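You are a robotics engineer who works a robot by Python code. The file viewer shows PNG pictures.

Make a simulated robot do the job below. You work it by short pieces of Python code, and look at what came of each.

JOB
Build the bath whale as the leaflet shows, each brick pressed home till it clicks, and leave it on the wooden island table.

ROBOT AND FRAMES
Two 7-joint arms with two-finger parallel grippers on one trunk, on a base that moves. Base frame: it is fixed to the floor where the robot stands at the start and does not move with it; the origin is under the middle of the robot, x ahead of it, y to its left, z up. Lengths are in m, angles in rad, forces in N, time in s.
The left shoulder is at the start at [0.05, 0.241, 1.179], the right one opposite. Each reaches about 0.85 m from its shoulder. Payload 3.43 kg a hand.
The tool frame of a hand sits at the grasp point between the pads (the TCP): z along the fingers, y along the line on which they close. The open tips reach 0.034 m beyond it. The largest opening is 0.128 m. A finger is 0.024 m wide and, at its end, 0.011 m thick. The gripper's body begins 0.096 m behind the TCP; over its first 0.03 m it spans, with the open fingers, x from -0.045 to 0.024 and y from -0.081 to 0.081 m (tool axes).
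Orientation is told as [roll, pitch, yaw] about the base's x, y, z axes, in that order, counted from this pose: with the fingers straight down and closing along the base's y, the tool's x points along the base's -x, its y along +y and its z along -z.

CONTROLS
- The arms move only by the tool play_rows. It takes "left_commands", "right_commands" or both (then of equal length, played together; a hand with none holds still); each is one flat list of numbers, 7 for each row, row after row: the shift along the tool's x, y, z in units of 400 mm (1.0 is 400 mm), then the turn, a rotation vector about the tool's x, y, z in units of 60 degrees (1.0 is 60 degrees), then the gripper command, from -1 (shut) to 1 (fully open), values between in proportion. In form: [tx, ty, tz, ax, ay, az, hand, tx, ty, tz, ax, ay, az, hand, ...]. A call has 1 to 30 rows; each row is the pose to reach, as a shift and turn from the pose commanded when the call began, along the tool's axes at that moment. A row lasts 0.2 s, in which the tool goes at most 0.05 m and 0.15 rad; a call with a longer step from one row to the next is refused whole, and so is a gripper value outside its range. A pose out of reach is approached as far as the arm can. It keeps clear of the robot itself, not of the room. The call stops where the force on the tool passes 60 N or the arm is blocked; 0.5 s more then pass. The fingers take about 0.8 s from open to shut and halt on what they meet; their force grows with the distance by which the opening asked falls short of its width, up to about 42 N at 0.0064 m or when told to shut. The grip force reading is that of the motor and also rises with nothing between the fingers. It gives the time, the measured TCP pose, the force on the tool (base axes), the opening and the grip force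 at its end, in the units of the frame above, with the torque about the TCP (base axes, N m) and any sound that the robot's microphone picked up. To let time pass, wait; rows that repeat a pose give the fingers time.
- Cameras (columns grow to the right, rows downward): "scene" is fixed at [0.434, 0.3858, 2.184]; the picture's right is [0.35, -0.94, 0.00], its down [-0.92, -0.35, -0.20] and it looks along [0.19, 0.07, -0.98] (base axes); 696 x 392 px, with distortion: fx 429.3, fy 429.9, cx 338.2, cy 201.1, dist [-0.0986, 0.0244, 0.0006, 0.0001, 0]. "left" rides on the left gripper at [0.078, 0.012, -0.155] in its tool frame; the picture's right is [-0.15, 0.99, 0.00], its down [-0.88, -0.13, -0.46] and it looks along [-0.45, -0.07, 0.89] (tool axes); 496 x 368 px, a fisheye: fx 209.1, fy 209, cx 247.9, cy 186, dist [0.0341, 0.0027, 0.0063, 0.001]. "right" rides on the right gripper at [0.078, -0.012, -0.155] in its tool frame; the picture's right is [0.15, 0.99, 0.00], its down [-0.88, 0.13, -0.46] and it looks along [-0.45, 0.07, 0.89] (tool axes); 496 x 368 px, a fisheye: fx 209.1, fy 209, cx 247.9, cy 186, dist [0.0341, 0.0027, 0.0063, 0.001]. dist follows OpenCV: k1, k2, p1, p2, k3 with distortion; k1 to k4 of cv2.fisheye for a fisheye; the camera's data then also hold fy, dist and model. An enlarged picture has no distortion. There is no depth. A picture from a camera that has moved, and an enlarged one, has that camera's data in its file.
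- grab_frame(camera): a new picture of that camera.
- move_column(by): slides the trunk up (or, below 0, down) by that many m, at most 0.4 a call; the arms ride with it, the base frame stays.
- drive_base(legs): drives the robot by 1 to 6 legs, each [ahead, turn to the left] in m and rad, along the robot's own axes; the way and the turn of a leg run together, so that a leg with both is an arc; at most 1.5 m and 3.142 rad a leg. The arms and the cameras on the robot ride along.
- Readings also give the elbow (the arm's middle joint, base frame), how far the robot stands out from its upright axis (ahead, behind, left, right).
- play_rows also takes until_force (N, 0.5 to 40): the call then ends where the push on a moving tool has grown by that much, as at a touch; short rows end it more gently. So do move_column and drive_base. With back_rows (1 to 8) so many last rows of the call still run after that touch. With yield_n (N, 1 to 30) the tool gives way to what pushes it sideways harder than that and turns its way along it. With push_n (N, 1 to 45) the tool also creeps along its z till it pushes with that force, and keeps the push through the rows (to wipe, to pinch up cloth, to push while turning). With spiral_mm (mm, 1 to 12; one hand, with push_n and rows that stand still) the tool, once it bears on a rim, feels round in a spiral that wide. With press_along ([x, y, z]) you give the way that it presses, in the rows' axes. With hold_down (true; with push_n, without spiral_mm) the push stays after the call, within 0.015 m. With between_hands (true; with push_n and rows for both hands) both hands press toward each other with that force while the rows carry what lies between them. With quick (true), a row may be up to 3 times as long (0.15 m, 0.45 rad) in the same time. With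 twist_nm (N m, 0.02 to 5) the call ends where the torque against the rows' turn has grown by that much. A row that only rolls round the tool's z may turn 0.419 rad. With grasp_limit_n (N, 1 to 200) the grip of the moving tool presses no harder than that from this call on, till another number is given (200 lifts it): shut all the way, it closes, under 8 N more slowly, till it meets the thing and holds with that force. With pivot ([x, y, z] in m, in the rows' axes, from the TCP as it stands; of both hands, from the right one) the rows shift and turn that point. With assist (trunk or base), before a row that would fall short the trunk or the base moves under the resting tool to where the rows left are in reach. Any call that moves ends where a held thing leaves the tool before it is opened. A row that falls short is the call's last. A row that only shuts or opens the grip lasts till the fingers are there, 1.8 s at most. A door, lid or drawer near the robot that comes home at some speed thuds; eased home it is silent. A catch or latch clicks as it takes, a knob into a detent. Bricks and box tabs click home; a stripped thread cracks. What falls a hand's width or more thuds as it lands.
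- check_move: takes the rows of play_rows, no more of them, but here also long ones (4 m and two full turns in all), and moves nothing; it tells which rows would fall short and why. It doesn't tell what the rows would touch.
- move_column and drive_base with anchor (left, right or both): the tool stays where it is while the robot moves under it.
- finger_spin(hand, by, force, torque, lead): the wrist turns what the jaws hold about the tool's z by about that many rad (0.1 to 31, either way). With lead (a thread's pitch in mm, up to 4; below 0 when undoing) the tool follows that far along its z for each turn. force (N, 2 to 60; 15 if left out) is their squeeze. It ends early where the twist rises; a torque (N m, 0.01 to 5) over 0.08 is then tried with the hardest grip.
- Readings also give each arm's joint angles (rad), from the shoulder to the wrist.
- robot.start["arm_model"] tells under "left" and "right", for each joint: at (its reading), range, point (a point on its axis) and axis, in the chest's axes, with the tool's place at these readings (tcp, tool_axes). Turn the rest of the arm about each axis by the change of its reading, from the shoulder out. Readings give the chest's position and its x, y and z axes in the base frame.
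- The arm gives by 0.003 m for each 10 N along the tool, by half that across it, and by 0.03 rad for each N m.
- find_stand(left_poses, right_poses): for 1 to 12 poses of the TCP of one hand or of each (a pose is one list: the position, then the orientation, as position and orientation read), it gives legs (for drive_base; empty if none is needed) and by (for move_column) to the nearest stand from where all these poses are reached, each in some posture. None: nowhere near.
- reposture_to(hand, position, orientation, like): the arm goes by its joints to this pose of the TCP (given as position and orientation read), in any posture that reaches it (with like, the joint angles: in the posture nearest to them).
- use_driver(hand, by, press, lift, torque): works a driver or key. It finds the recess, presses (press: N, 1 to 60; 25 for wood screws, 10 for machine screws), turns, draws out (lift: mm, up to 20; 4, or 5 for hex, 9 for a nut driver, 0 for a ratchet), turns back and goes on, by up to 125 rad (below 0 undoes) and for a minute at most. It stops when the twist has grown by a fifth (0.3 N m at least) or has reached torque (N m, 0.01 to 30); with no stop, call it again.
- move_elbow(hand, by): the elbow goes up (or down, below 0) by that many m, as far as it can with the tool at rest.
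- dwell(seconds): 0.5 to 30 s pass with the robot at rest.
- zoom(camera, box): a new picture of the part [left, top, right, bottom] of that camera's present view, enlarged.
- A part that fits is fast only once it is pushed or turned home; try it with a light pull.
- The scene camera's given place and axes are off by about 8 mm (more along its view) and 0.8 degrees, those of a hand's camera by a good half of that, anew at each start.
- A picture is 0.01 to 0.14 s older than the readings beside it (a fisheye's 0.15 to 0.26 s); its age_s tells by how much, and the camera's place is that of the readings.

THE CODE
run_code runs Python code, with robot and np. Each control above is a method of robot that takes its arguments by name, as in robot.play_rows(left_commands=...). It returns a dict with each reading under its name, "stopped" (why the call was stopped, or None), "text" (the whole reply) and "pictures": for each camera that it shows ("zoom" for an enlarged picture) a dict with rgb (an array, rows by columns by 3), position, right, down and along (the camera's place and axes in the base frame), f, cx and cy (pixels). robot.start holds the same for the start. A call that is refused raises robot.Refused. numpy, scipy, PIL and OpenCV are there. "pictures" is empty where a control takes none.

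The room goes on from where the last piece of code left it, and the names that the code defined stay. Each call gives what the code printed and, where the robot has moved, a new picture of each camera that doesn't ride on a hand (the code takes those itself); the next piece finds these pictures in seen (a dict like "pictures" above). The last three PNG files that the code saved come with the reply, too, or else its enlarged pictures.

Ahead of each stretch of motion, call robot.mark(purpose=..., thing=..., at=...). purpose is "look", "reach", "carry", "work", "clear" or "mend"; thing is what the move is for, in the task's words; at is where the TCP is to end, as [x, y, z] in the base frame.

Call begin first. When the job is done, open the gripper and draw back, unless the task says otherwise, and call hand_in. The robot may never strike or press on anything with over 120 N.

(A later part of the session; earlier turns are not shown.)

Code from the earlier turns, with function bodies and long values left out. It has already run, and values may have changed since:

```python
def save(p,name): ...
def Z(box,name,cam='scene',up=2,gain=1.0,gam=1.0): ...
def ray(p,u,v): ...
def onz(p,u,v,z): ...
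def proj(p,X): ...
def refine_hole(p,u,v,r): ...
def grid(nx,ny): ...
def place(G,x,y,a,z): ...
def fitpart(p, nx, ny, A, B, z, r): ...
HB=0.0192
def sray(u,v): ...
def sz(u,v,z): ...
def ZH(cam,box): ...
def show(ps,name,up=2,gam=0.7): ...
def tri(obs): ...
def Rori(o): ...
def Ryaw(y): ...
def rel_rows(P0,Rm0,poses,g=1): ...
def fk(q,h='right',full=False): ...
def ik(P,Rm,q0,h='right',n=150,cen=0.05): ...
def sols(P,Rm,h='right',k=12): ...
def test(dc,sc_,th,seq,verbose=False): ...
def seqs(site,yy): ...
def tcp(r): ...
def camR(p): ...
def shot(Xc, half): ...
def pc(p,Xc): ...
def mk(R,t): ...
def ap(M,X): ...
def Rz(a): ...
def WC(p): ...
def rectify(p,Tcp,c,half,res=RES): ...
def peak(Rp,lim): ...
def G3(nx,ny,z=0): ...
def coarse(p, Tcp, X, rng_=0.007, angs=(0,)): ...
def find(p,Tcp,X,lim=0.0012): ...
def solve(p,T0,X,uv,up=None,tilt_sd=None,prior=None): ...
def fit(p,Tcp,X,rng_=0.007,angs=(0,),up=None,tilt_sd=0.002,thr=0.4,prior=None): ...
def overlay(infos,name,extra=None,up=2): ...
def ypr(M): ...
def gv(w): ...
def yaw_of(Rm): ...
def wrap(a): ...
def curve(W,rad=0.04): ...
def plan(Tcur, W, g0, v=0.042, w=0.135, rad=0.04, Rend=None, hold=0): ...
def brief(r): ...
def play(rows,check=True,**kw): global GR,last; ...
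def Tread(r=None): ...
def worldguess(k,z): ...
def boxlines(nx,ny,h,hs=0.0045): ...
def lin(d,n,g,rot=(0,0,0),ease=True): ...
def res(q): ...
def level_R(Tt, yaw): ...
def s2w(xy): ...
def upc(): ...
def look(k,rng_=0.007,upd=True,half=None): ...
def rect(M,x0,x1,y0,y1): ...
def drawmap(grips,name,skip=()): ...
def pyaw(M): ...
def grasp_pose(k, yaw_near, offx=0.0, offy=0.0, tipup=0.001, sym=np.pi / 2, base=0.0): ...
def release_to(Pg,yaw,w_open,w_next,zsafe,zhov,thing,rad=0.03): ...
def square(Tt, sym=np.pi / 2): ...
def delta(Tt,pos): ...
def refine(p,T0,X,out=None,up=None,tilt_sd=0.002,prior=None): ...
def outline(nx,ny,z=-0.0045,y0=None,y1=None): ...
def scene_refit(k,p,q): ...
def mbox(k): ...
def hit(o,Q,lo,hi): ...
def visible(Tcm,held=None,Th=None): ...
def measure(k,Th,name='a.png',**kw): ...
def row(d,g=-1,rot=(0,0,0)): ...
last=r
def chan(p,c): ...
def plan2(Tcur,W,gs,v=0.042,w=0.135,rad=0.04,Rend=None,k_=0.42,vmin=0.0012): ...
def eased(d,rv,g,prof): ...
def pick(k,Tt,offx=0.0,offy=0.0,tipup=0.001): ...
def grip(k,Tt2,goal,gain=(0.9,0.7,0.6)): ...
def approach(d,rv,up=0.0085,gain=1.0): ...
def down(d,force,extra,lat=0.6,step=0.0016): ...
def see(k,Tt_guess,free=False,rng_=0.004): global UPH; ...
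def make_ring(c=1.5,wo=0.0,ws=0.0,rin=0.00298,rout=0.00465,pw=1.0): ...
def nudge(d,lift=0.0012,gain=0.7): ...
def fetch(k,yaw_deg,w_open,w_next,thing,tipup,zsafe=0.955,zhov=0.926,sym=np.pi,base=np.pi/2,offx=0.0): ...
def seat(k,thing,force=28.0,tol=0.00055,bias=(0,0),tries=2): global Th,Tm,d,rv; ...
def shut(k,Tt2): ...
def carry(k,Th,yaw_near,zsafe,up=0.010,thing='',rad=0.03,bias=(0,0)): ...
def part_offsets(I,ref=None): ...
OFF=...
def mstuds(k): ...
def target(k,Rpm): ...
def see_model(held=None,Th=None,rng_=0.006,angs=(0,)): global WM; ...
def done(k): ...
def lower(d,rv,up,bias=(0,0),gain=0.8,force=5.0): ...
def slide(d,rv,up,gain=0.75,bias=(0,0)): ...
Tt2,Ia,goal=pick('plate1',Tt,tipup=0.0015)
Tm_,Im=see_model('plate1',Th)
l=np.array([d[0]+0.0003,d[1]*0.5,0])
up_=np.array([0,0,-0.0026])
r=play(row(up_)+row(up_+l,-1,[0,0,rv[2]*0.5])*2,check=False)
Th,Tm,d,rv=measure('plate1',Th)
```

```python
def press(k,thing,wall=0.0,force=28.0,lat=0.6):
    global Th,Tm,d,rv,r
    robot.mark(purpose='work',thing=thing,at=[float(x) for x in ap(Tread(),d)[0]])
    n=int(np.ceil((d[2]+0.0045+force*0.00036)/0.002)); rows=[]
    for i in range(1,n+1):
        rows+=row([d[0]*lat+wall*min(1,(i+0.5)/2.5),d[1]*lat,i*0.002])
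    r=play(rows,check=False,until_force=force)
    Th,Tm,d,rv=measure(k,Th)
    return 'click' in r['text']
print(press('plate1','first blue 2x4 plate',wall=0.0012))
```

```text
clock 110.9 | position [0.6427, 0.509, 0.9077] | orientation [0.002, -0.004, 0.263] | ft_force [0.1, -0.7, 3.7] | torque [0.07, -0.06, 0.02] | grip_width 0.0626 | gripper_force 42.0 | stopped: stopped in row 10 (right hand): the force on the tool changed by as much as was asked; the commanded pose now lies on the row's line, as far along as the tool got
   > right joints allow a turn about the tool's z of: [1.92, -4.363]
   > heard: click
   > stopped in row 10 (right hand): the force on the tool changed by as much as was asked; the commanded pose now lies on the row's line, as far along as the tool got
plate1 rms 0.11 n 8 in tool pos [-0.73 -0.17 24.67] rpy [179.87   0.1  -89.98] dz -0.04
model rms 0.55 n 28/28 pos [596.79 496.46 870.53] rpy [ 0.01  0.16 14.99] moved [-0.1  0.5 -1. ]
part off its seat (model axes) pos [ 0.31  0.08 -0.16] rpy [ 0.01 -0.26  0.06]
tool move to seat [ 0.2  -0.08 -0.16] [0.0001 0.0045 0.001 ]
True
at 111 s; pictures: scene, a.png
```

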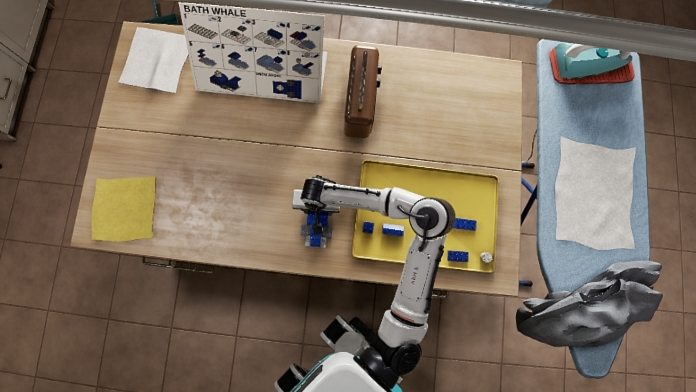

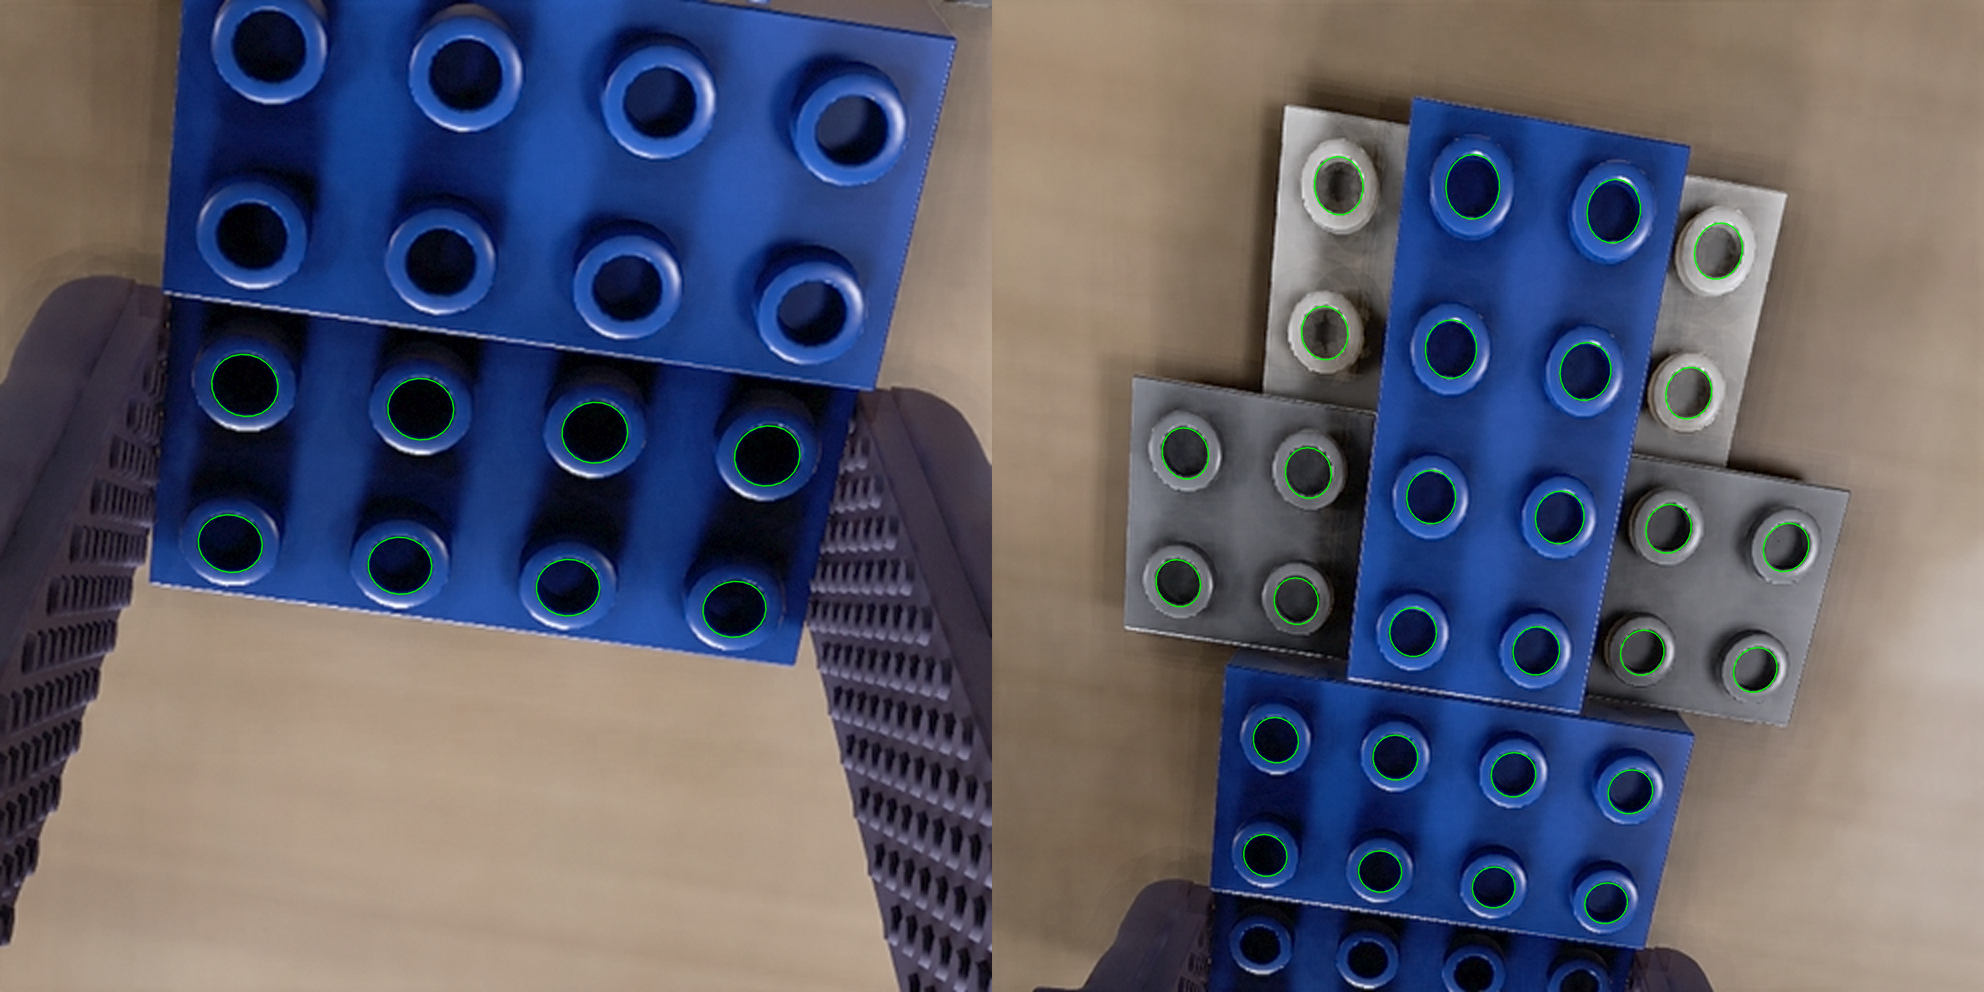

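```python
done('plate1'); OFF['plate1'][0]=0.0002; OFF['grey1'][0]=0.0001; OFF['brickA'][0]=0.00008; OFF['grey2'][0]=0.00005
Tt=fetch('plate2',16,0.076,0.076,'second blue 2x4 plate',0.0015,zsafe=0.96,zhov=0.925)
Tt2,Ia,goal=pick('plate2',Tt,tipup=0.0015)
overlay([Ia],'a.png')
```

```text
offset plate1 [0.3805 0.122  0.    ]
[0.6553 0.0565 0.9001] 16.410866820751384
19 rows
clock 115.9 | position [0.6545, 0.0563, 0.9244] | orientation [-0.003, 0.0, 0.293] | ft_force [0.4, 0.3, -0.3] | torque [0.03, 0.0, 0.02] | grip_width 0.0765 | gripper_force 0.2 | stopped: None
   > right joints allow a turn about the tool's z of: [2.618, -3.142]
[-1.087, 0.471, 1.536, 2.103, 1.279, -1.948, 0.25] [0.4072, -0.07, 1.0538]
plate2 rms 0.09 n 8 world pos [653.85  56.3  873.83] rpy [ -0.02  -0.02 -74.38] moved [-1.4 -0.2 -1.7]
plate2 rms 0.06 n 8 in tool pos [ 0.66  0.42 50.27] rpy [179.98  -0.18 -88.85] dz -0.13
move [ 0.7  0.3 25.4] [-0.0031  0.0003  0.0201]
clock 117.1 | position [0.654, 0.0574, 0.8988] | orientation [0.001, 0.002, 0.273] | ft_force [0.9, 0.7, 0.1] | torque [-0.01, -0.01, 0.02] | grip_width 0.0765 | gripper_force 0.1 | stopped: None
   > right joints allow a turn about the tool's z of: [2.793, -3.142]
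plate2 rms 0.08 n 8 in tool pos [-0.75 -0.15 25.07] rpy [-179.91    0.08  -90.14] dz -0.24
at 117 s; pictures: scene, b.png, a.png
```

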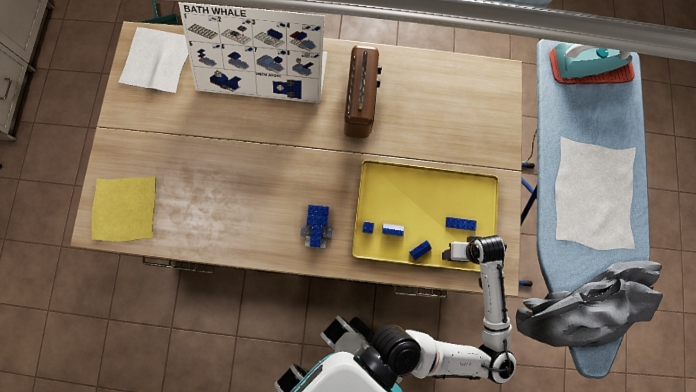

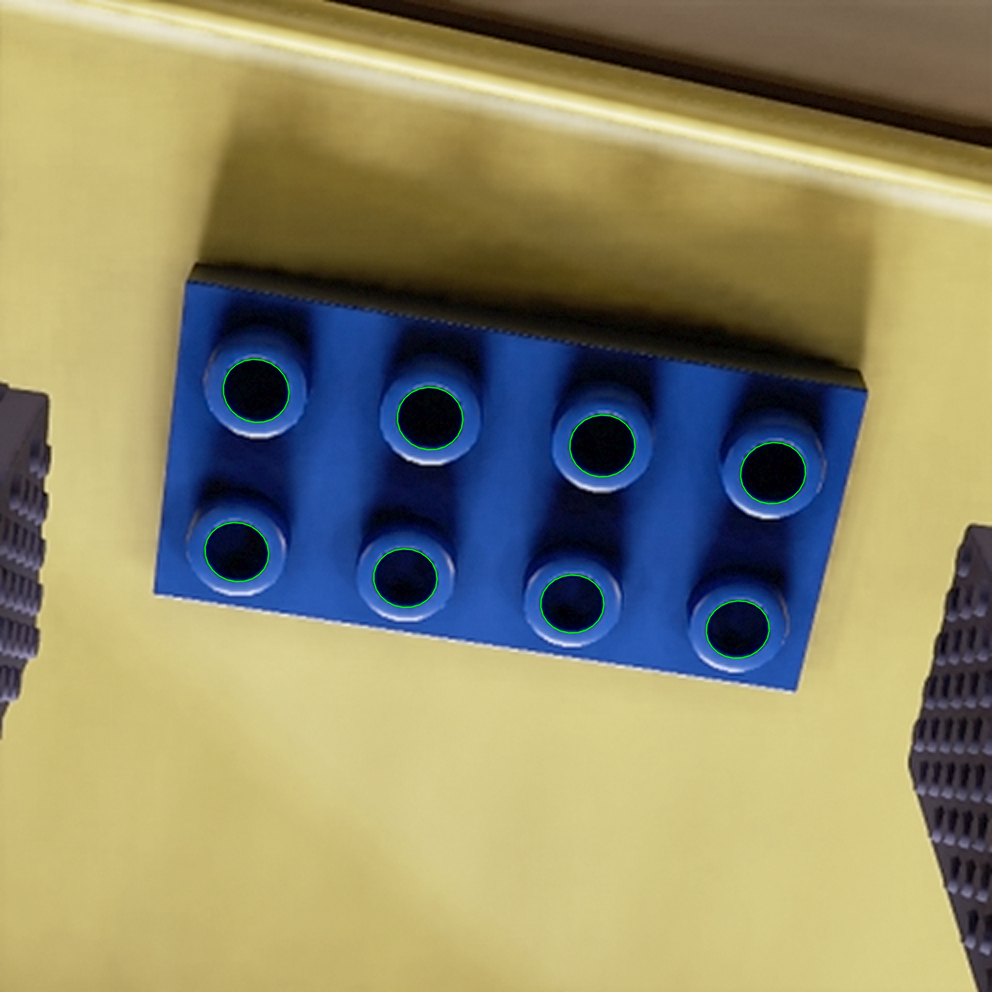

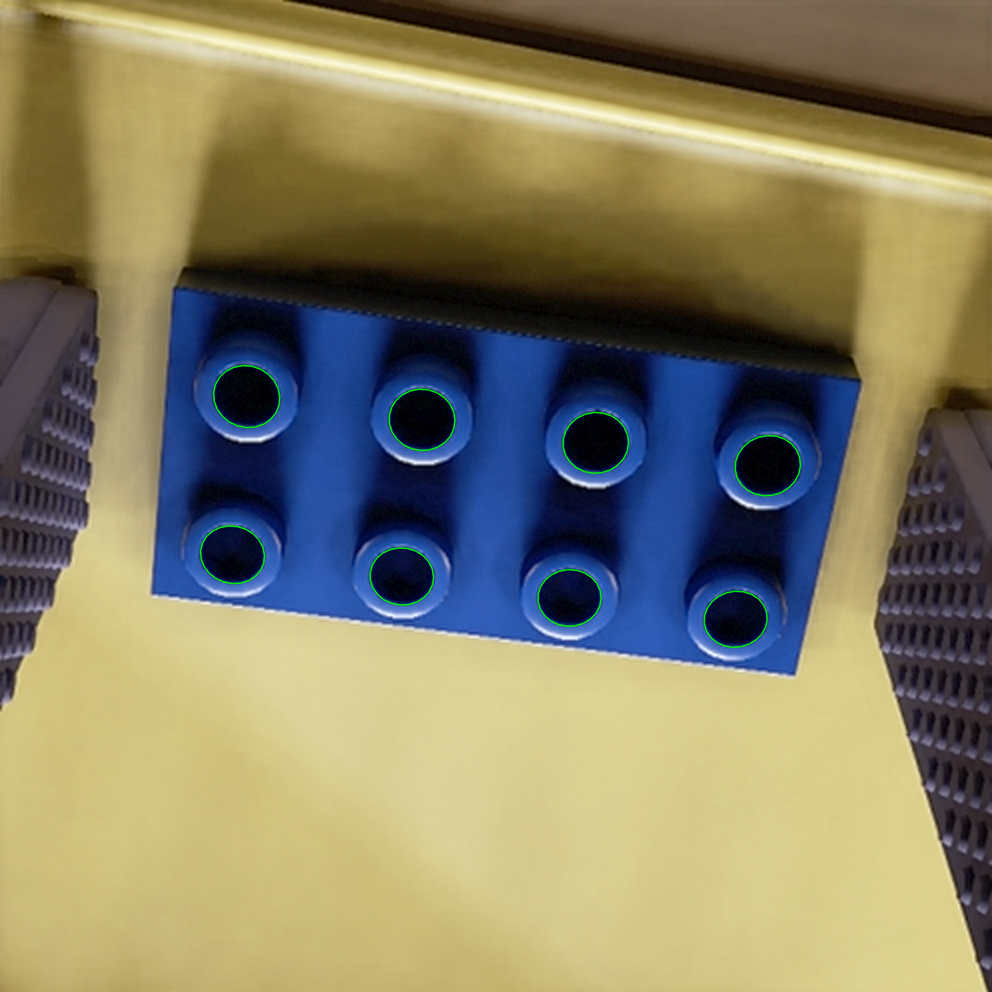

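```python
Th,Ia=shut('plate2',Tt2)
assert abs(last['right_grip_width']-0.0627)<0.002
r=carry('plate2',Th,np.radians(15),0.965,up=0.014,thing='second blue 2x4 plate',bias=(0.002,0.0005))
Th,Tm,d,rv=measure('plate2',Th,name='b.png')
assert np.abs(d[:2]).max()<0.007
r=approach(d+[-0.0008,0,0],rv,up=0.0062,gain=0.8)
Th,Tm,d,rv=measure('plate2',Th)
```

```text
clock 118.3 | position [0.6542, 0.0574, 0.8986] | orientation [0.001, 0.002, 0.273] | ft_force [-0.6, 1.0, 0.6] | torque [-0.01, -0.02, 0.0] | grip_width 0.0628 | gripper_force 41.8 | stopped: None
   > right joints allow a turn about the tool's z of: [2.793, -3.142]
plate2 rms 0.08 n 8 in tool pos [-0.75 -0.08 23.76] rpy [-179.89    0.15  -90.09] dz 0.03
18 rows [15.6417 14.8954]
clock 122.4 | position [0.646, 0.5097, 0.9275] | orientation [0.005, -0.001, 0.26] | ft_force [0.1, -0.4, 0.1] | torque [0.02, -0.03, 0.01] | grip_width 0.0626 | gripper_force 41.6 | stopped: None
   > right joints allow a turn about the tool's z of: [1.92, -4.363]
plate2 rms 0.07 n 8 in tool pos [-0.74 -0.17 23.87] rpy [-179.89    0.17  -89.96] dz -0.06
model rms 0.49 n 28/28 pos [594.11 497.39 869.56] rpy [ 0.05  0.01 14.98] moved [-2.7  0.9 -1. ]
part off its seat (model axes) pos [ 5.87 -1.66 14.88] rpy [ 0.06 -0.18 -0.11]
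tool move to seat [ 5.81  1.62 14.88] [ 0.0011  0.0031 -0.002 ]
clock 123.4 | position [0.6415, 0.5097, 0.9204] | orientation [0.005, -0.001, 0.26] | ft_force [0.9, -0.5, -0.9] | torque [0.01, -0.02, 0.0] | grip_width 0.0626 | gripper_force 41.9 | stopped: None
   > right joints allow a turn about the tool's z of: [1.92, -4.363]
plate2 rms 0.07 n 8 in tool pos [-0.75 -0.16 23.91] rpy [-179.88    0.15  -89.97] dz -0.06
model rms 0.43 n 28/28 pos [594.05 497.16 869.18] rpy [ 0.03  0.03 15.  ] moved [-0.1 -0.2 -0.4]
part off its seat (model axes) pos [ 1.63 -0.32  8.14] rpy [ 0.1  -0.2  -0.13]
tool move to seat [1.56 0.32 8.14] [ 0.0017  0.0035 -0.0023]
at 123 s; pictures: scene, b.png, a.png
```

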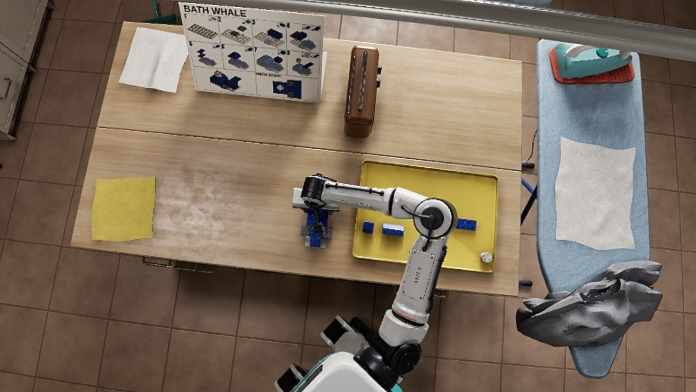

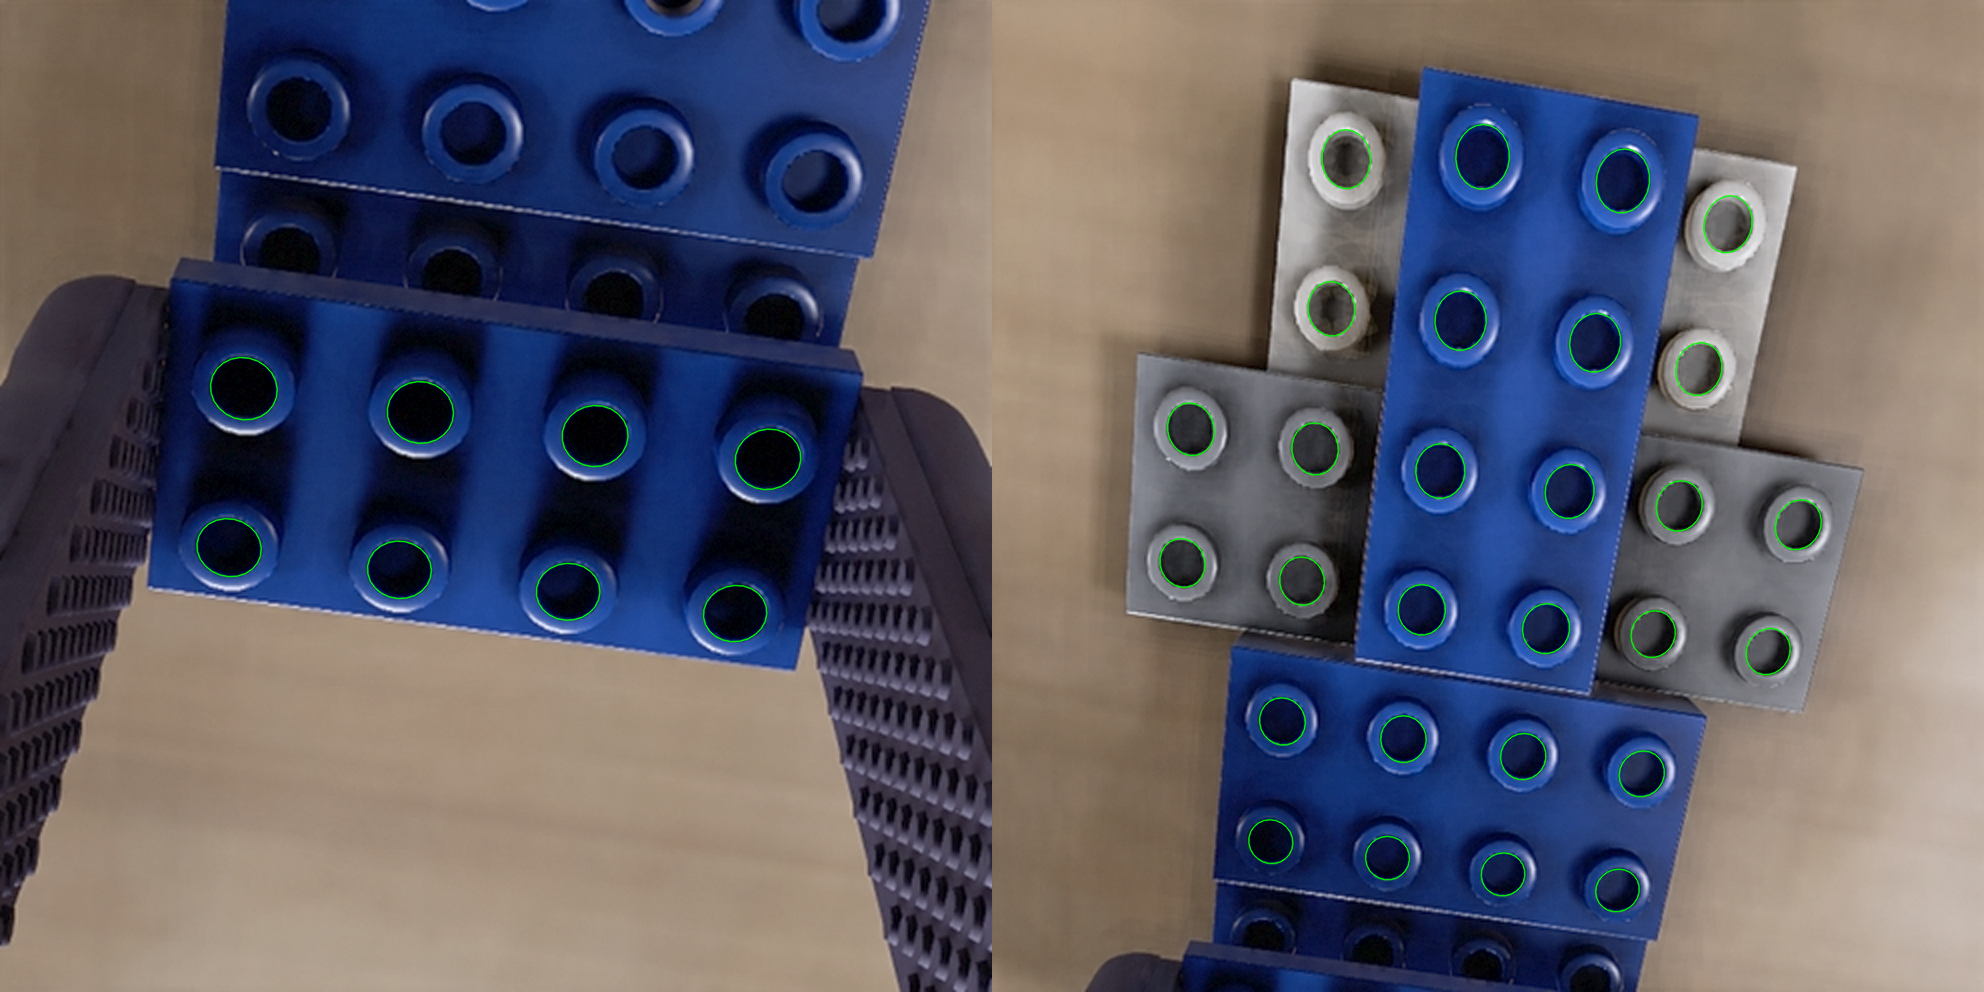

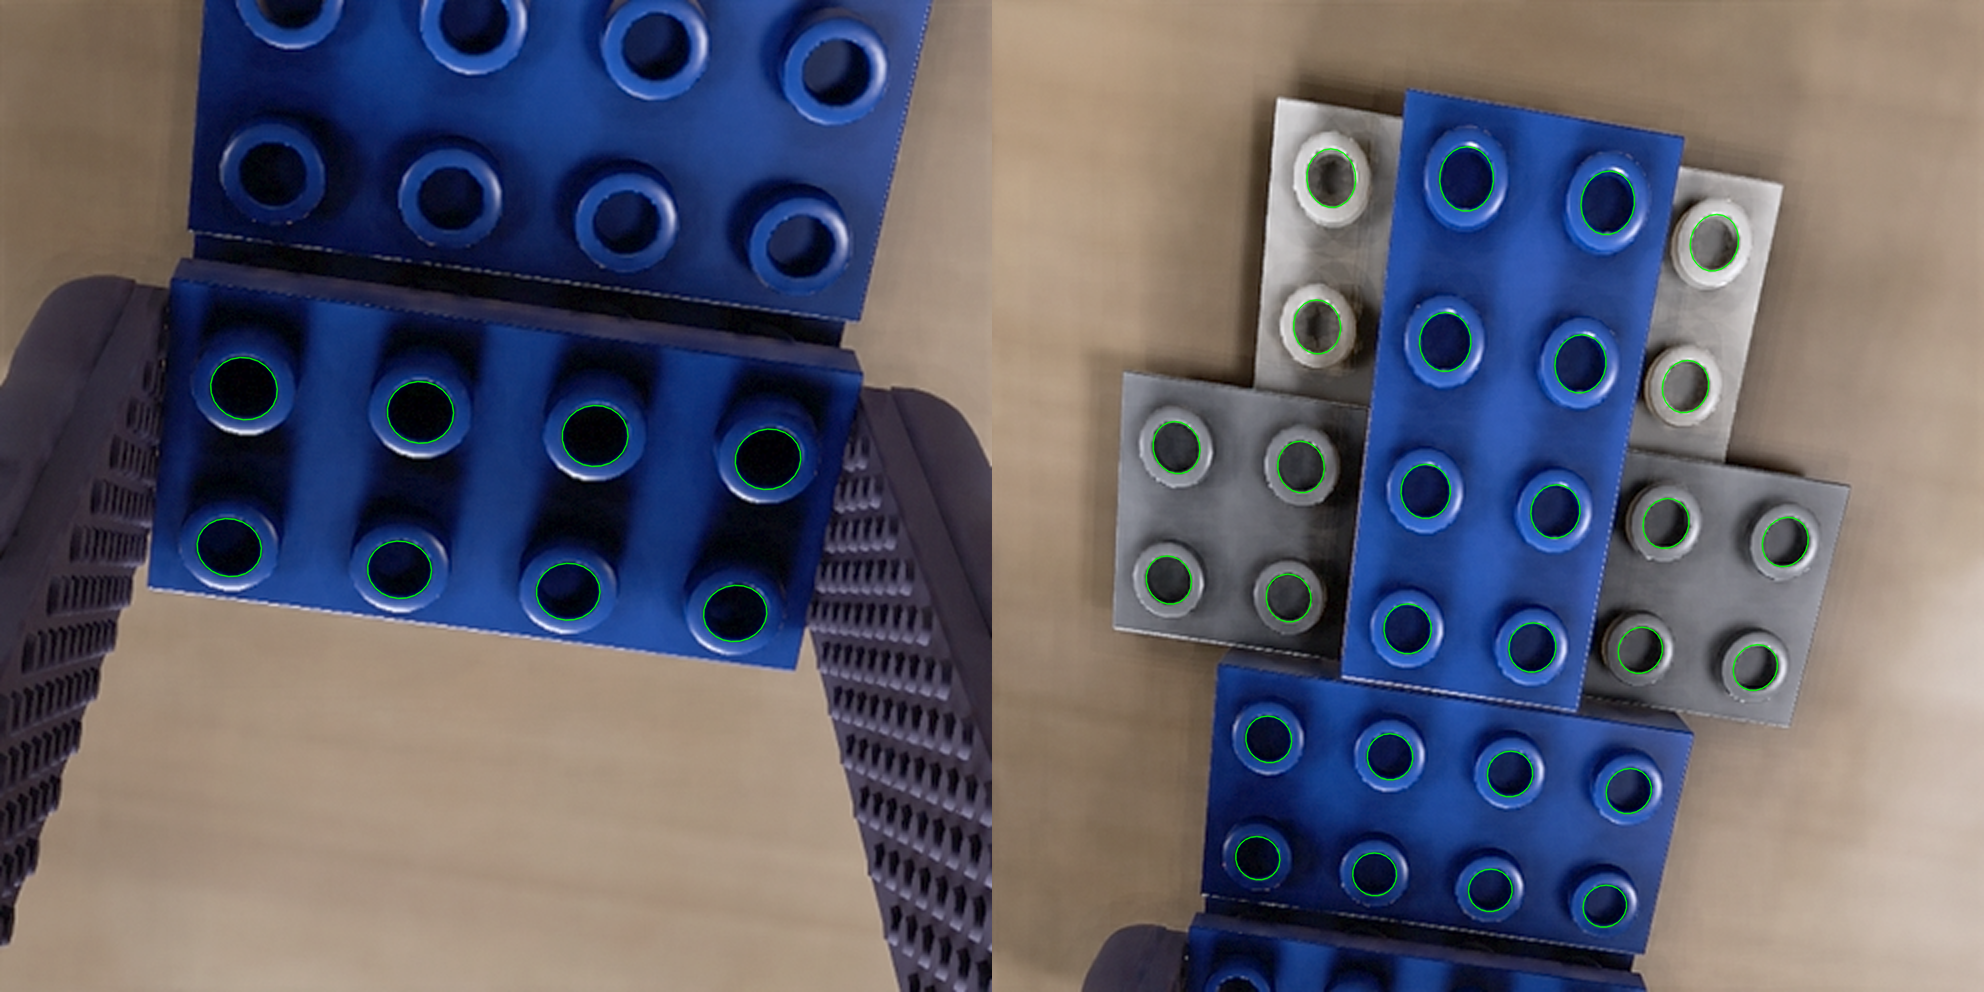

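```python
robot.mark(purpose='work',thing='second blue 2x4 plate',at=[float(x) for x in ap(Tread(),d)[0]])
dd=np.array([0.0009,0.0002,0.0014])
r=play(row(dd*[0.3,1,0.8])+row(dd*[0.7,1,1])+row(dd),check=False)
Th,Tm,d,rv=measure('plate2',Th)
if -0.0004<d[0]<0.0009 and abs(d[1])<0.0006 and d[2]<0.0062:
    print(press('plate2','second blue 2x4 plate',wall=0.001,lat=0.9))
```

```text
clock 124.2 | position [0.6404, 0.5087, 0.9182] | orientation [0.005, -0.001, 0.26] | ft_force [-0.1, 0.0, -0.2] | torque [0.05, 0.03, 0.0] | grip_width 0.0626 | gripper_force 41.1 | stopped: None
   > right joints allow a turn about the tool's z of: [1.92, -4.363]
plate2 rms 0.07 n 8 in tool pos [-0.74 -0.16 23.9 ] rpy [-179.9     0.18  -89.96] dz -0.06
model rms 0.39 n 28/28 pos [593.85 496.48 870.  ] rpy [ 0.04  0.03 15.  ] moved [-0.2 -0.7  0.8]
part off its seat (model axes) pos [ 0.68 -0.39  5.13] rpy [ 0.07 -0.19 -0.14]
tool move to seat [0.61 0.39 5.13] [ 0.0012  0.0034 -0.0024]
clock 126.8 | position [0.6401, 0.5103, 0.9136] | orientation [0.005, -0.003, 0.262] | ft_force [0.2, -0.8, 4.7] | torque [-0.03, 0.0, 0.0] | grip_width 0.0626 | gripper_force 41.2 | stopped: stopped in row 10 (right hand): the force on the tool changed by as much as was asked; the commanded pose now lies on the row's line, as far along as the tool got
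   > right joints allow a turn about the tool's z of: [1.92, -4.363]
   > heard: click
   > stopped in row 10 (right hand): the force on the tool changed by as much as was asked; the commanded pose now lies on the row's line, as far along as the tool got
plate2 rms 0.09 n 8 in tool pos [-0.73 -0.17 23.87] rpy [-179.92    0.15  -89.96] dz -0.01
model rms 0.32 n 28/28 pos [594.18 497.88 870.67] rpy [ 0.05  0.02 14.92] moved [0.3 1.4 0.7]
part off its seat (model axes) pos [ 0.16  0.02 -0.11] rpy [ 0.09 -0.28  0.05]
tool move to seat [ 0.04  0.02 -0.12] [0.0015 0.0049 0.0009]
True
at 127 s; pictures: scene, a.png
```

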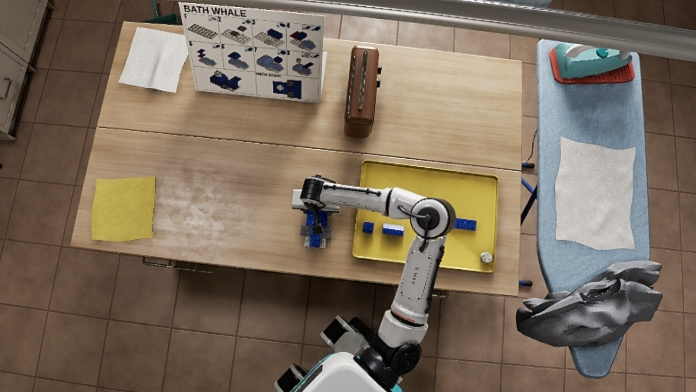

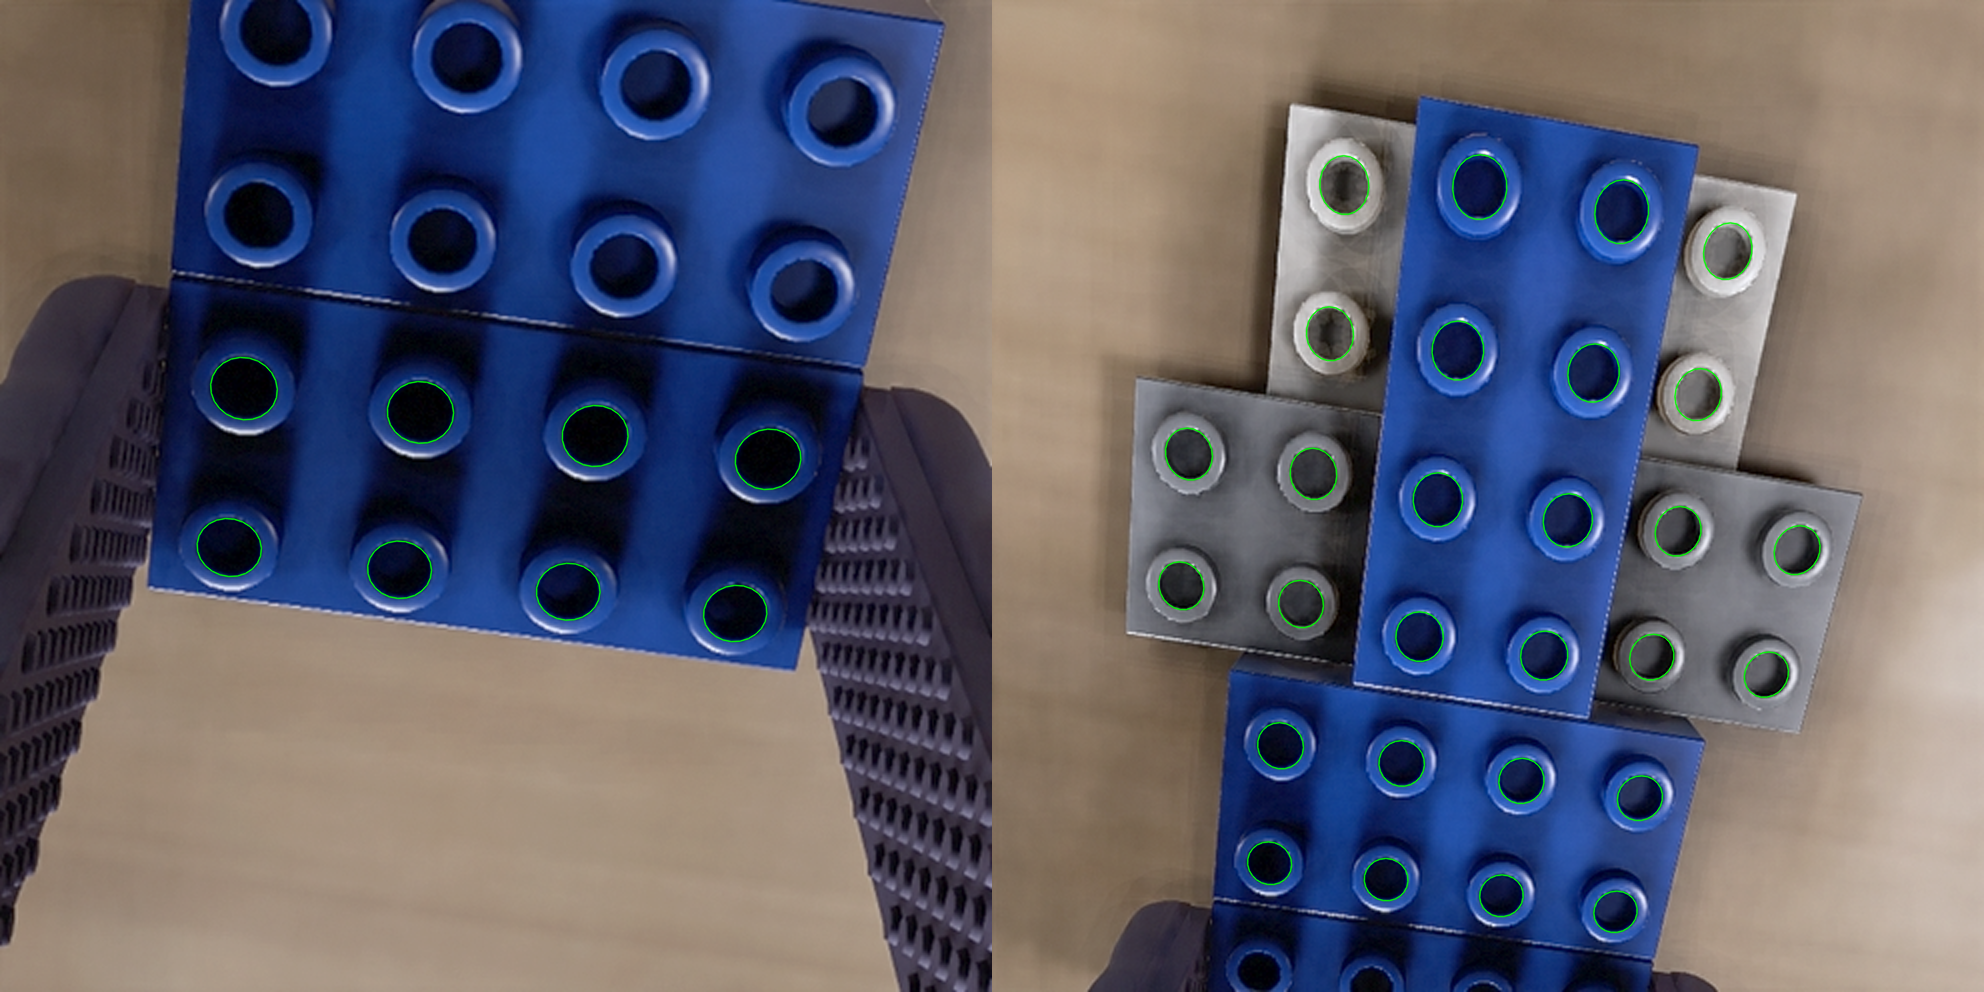

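```python
done('plate2'); OFF['plate2'][0]=0.00025
Tt=fetch('slope1',12,0.076,0.076,'first blue slope brick',0.004,zsafe=0.962,zhov=0.932)
Tt2,Ia,goal=pick('slope1',Tt,tipup=0.004)
Ia['lines']=boxlines(4,2,HB); overlay([Ia],'a.png')
```

```text
offset plate2 [0.3612 0.1413 0.    ]
[0.6663 0.2728 0.9011] 11.576780553660026
14 rows
clock 130.6 | position [0.6656, 0.2713, 0.9309] | orientation [-0.001, 0.009, 0.202] | ft_force [-0.2, -0.3, 0.6] | torque [0.01, 0.01, -0.02] | grip_width 0.0767 | gripper_force 0.0 | stopped: None
   > right joints allow a turn about the tool's z of: [1.92, -4.014]
[-0.829, 1.019, 1.065, 2.178, 1.356, -1.904, 1.075] [0.5643, 0.0057, 1.0754]
slope1 rms 0.06 n 4 world pos [665.81 273.38 886.96] rpy [ -0.     0.   -78.39] moved [-0.5  0.6  0.2]
slope1 rms 0.04 n 4 in tool pos [-1.02  1.97 44.11] rpy [-179.48   -0.06  -90.04] dz 0.33
move [-0.9  2.  29.5] [-0.001  -0.009  -0.0006]
clock 131.9 | position [0.6664, 0.2737, 0.9024] | orientation [-0.001, -0.001, 0.2] | ft_force [0.7, -0.4, 1.0] | torque [-0.01, 0.0, 0.01] | grip_width 0.0767 | gripper_force 0.1 | stopped: None
   > right joints allow a turn about the tool's z of: [1.92, -4.014]
slope1 rms 0.04 n 4 in tool pos [ 1.36  0.25 15.59] rpy [179.94  -0.06 -90.02] dz -0.12
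at 132 s; pictures: scene, b.png, a.png
```

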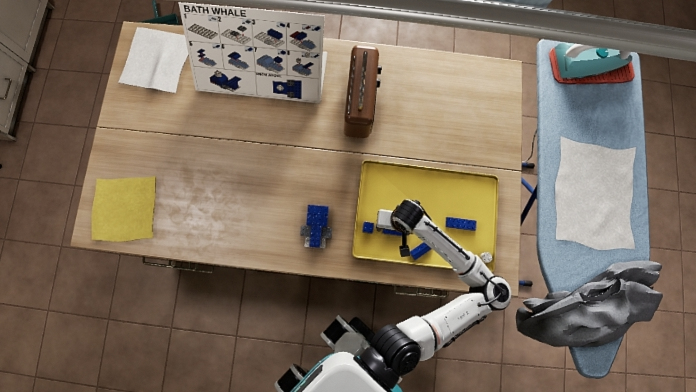

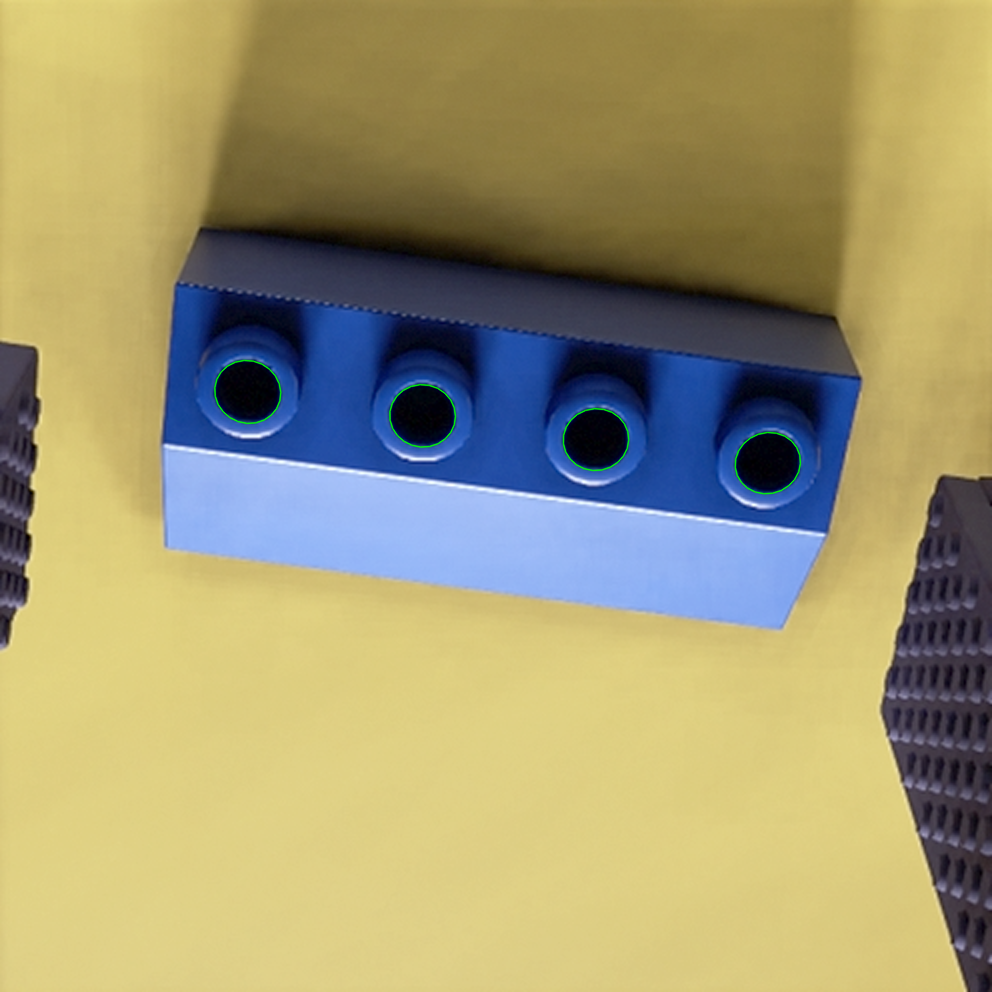

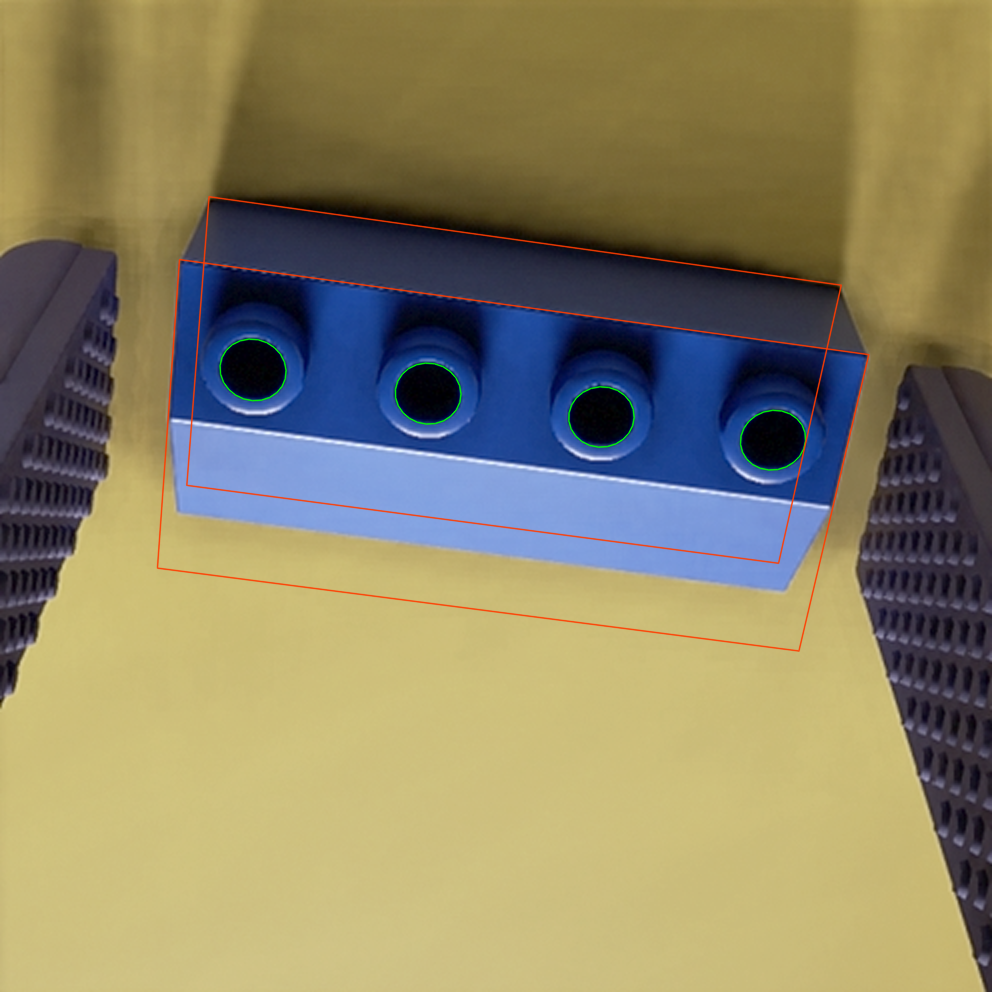

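```python
Th,Ia=shut('slope1',Tt2)
assert abs(last['right_grip_width']-0.0627)<0.002
r=carry('slope1',Th,np.radians(15),0.97,up=0.012,thing='first blue slope brick')
Th,Tm,d,rv=measure('slope1',Th,name='b.png')
assert np.abs(d[:2]).max()<0.007
r=approach(d,rv,up=0.0068,gain=0.85)
Th,Tm,d,rv=measure('slope1',Th)
```

```text
clock 133.1 | position [0.6664, 0.2736, 0.9023] | orientation [-0.001, -0.001, 0.2] | ft_force [-0.1, -0.1, 0.2] | torque [0.02, -0.02, -0.01] | grip_width 0.0626 | gripper_force 41.9 | stopped: None
   > right joints allow a turn about the tool's z of: [1.92, -4.014]
slope1 rms 0.05 n 4 in tool pos [ 1.4  -0.11 14.24] rpy [179.94  -0.06 -90.03] dz -0.03
13 rows [11.4592 14.8924]
clock 136.0 | position [0.6425, 0.509, 0.935] | orientation [0.0, -0.002, 0.255] | ft_force [0.5, 0.5, -1.0] | torque [-0.02, -0.02, -0.01] | grip_width 0.0626 | gripper_force 42.2 | stopped: None
   > right joints allow a turn about the tool's z of: [1.571, -4.363]
slope1 rms 0.05 n 4 in tool pos [ 1.39 -0.18 14.25] rpy [179.94  -0.05 -90.03] dz 0.23
model rms 0.45 n 28/28 pos [593.93 496.73 869.89] rpy [ 0.03  0.03 14.8 ] moved [-0.3 -1.2 -0.8]
part off its seat (model axes) pos [ 0.46 -0.84 12.49] rpy [ 0.03 -0.09 -0.16]
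tool move to seat [ 0.47  0.85 12.49] [ 0.0004  0.0016 -0.0029]
clock 137.3 | position [0.64, 0.5107, 0.9305] | orientation [0.0, -0.002, 0.257] | ft_force [-0.5, 0.3, -0.3] | torque [0.0, 0.04, 0.01] | grip_width 0.0626 | gripper_force 41.7 | stopped: None
   > right joints allow a turn about the tool's z of: [1.571, -4.363]
slope1 rms 0.07 n 4 in tool pos [ 1.39 -0.17 14.23] rpy [179.94  -0.02 -90.02] dz 0.23
model rms 0.50 n 28/28 pos [592.34 496.38 871.31] rpy [ 0.01  0.05 14.9 ] moved [-1.6 -0.3  1.4]
part off its seat (model axes) pos [0.09 1.28 6.59] rpy [ 0.01 -0.1  -0.16]
tool move to seat [ 0.08 -1.28  6.6 ] [ 0.0001  0.0018 -0.0028]
at 137 s; pictures: scene, b.png, a.png
```

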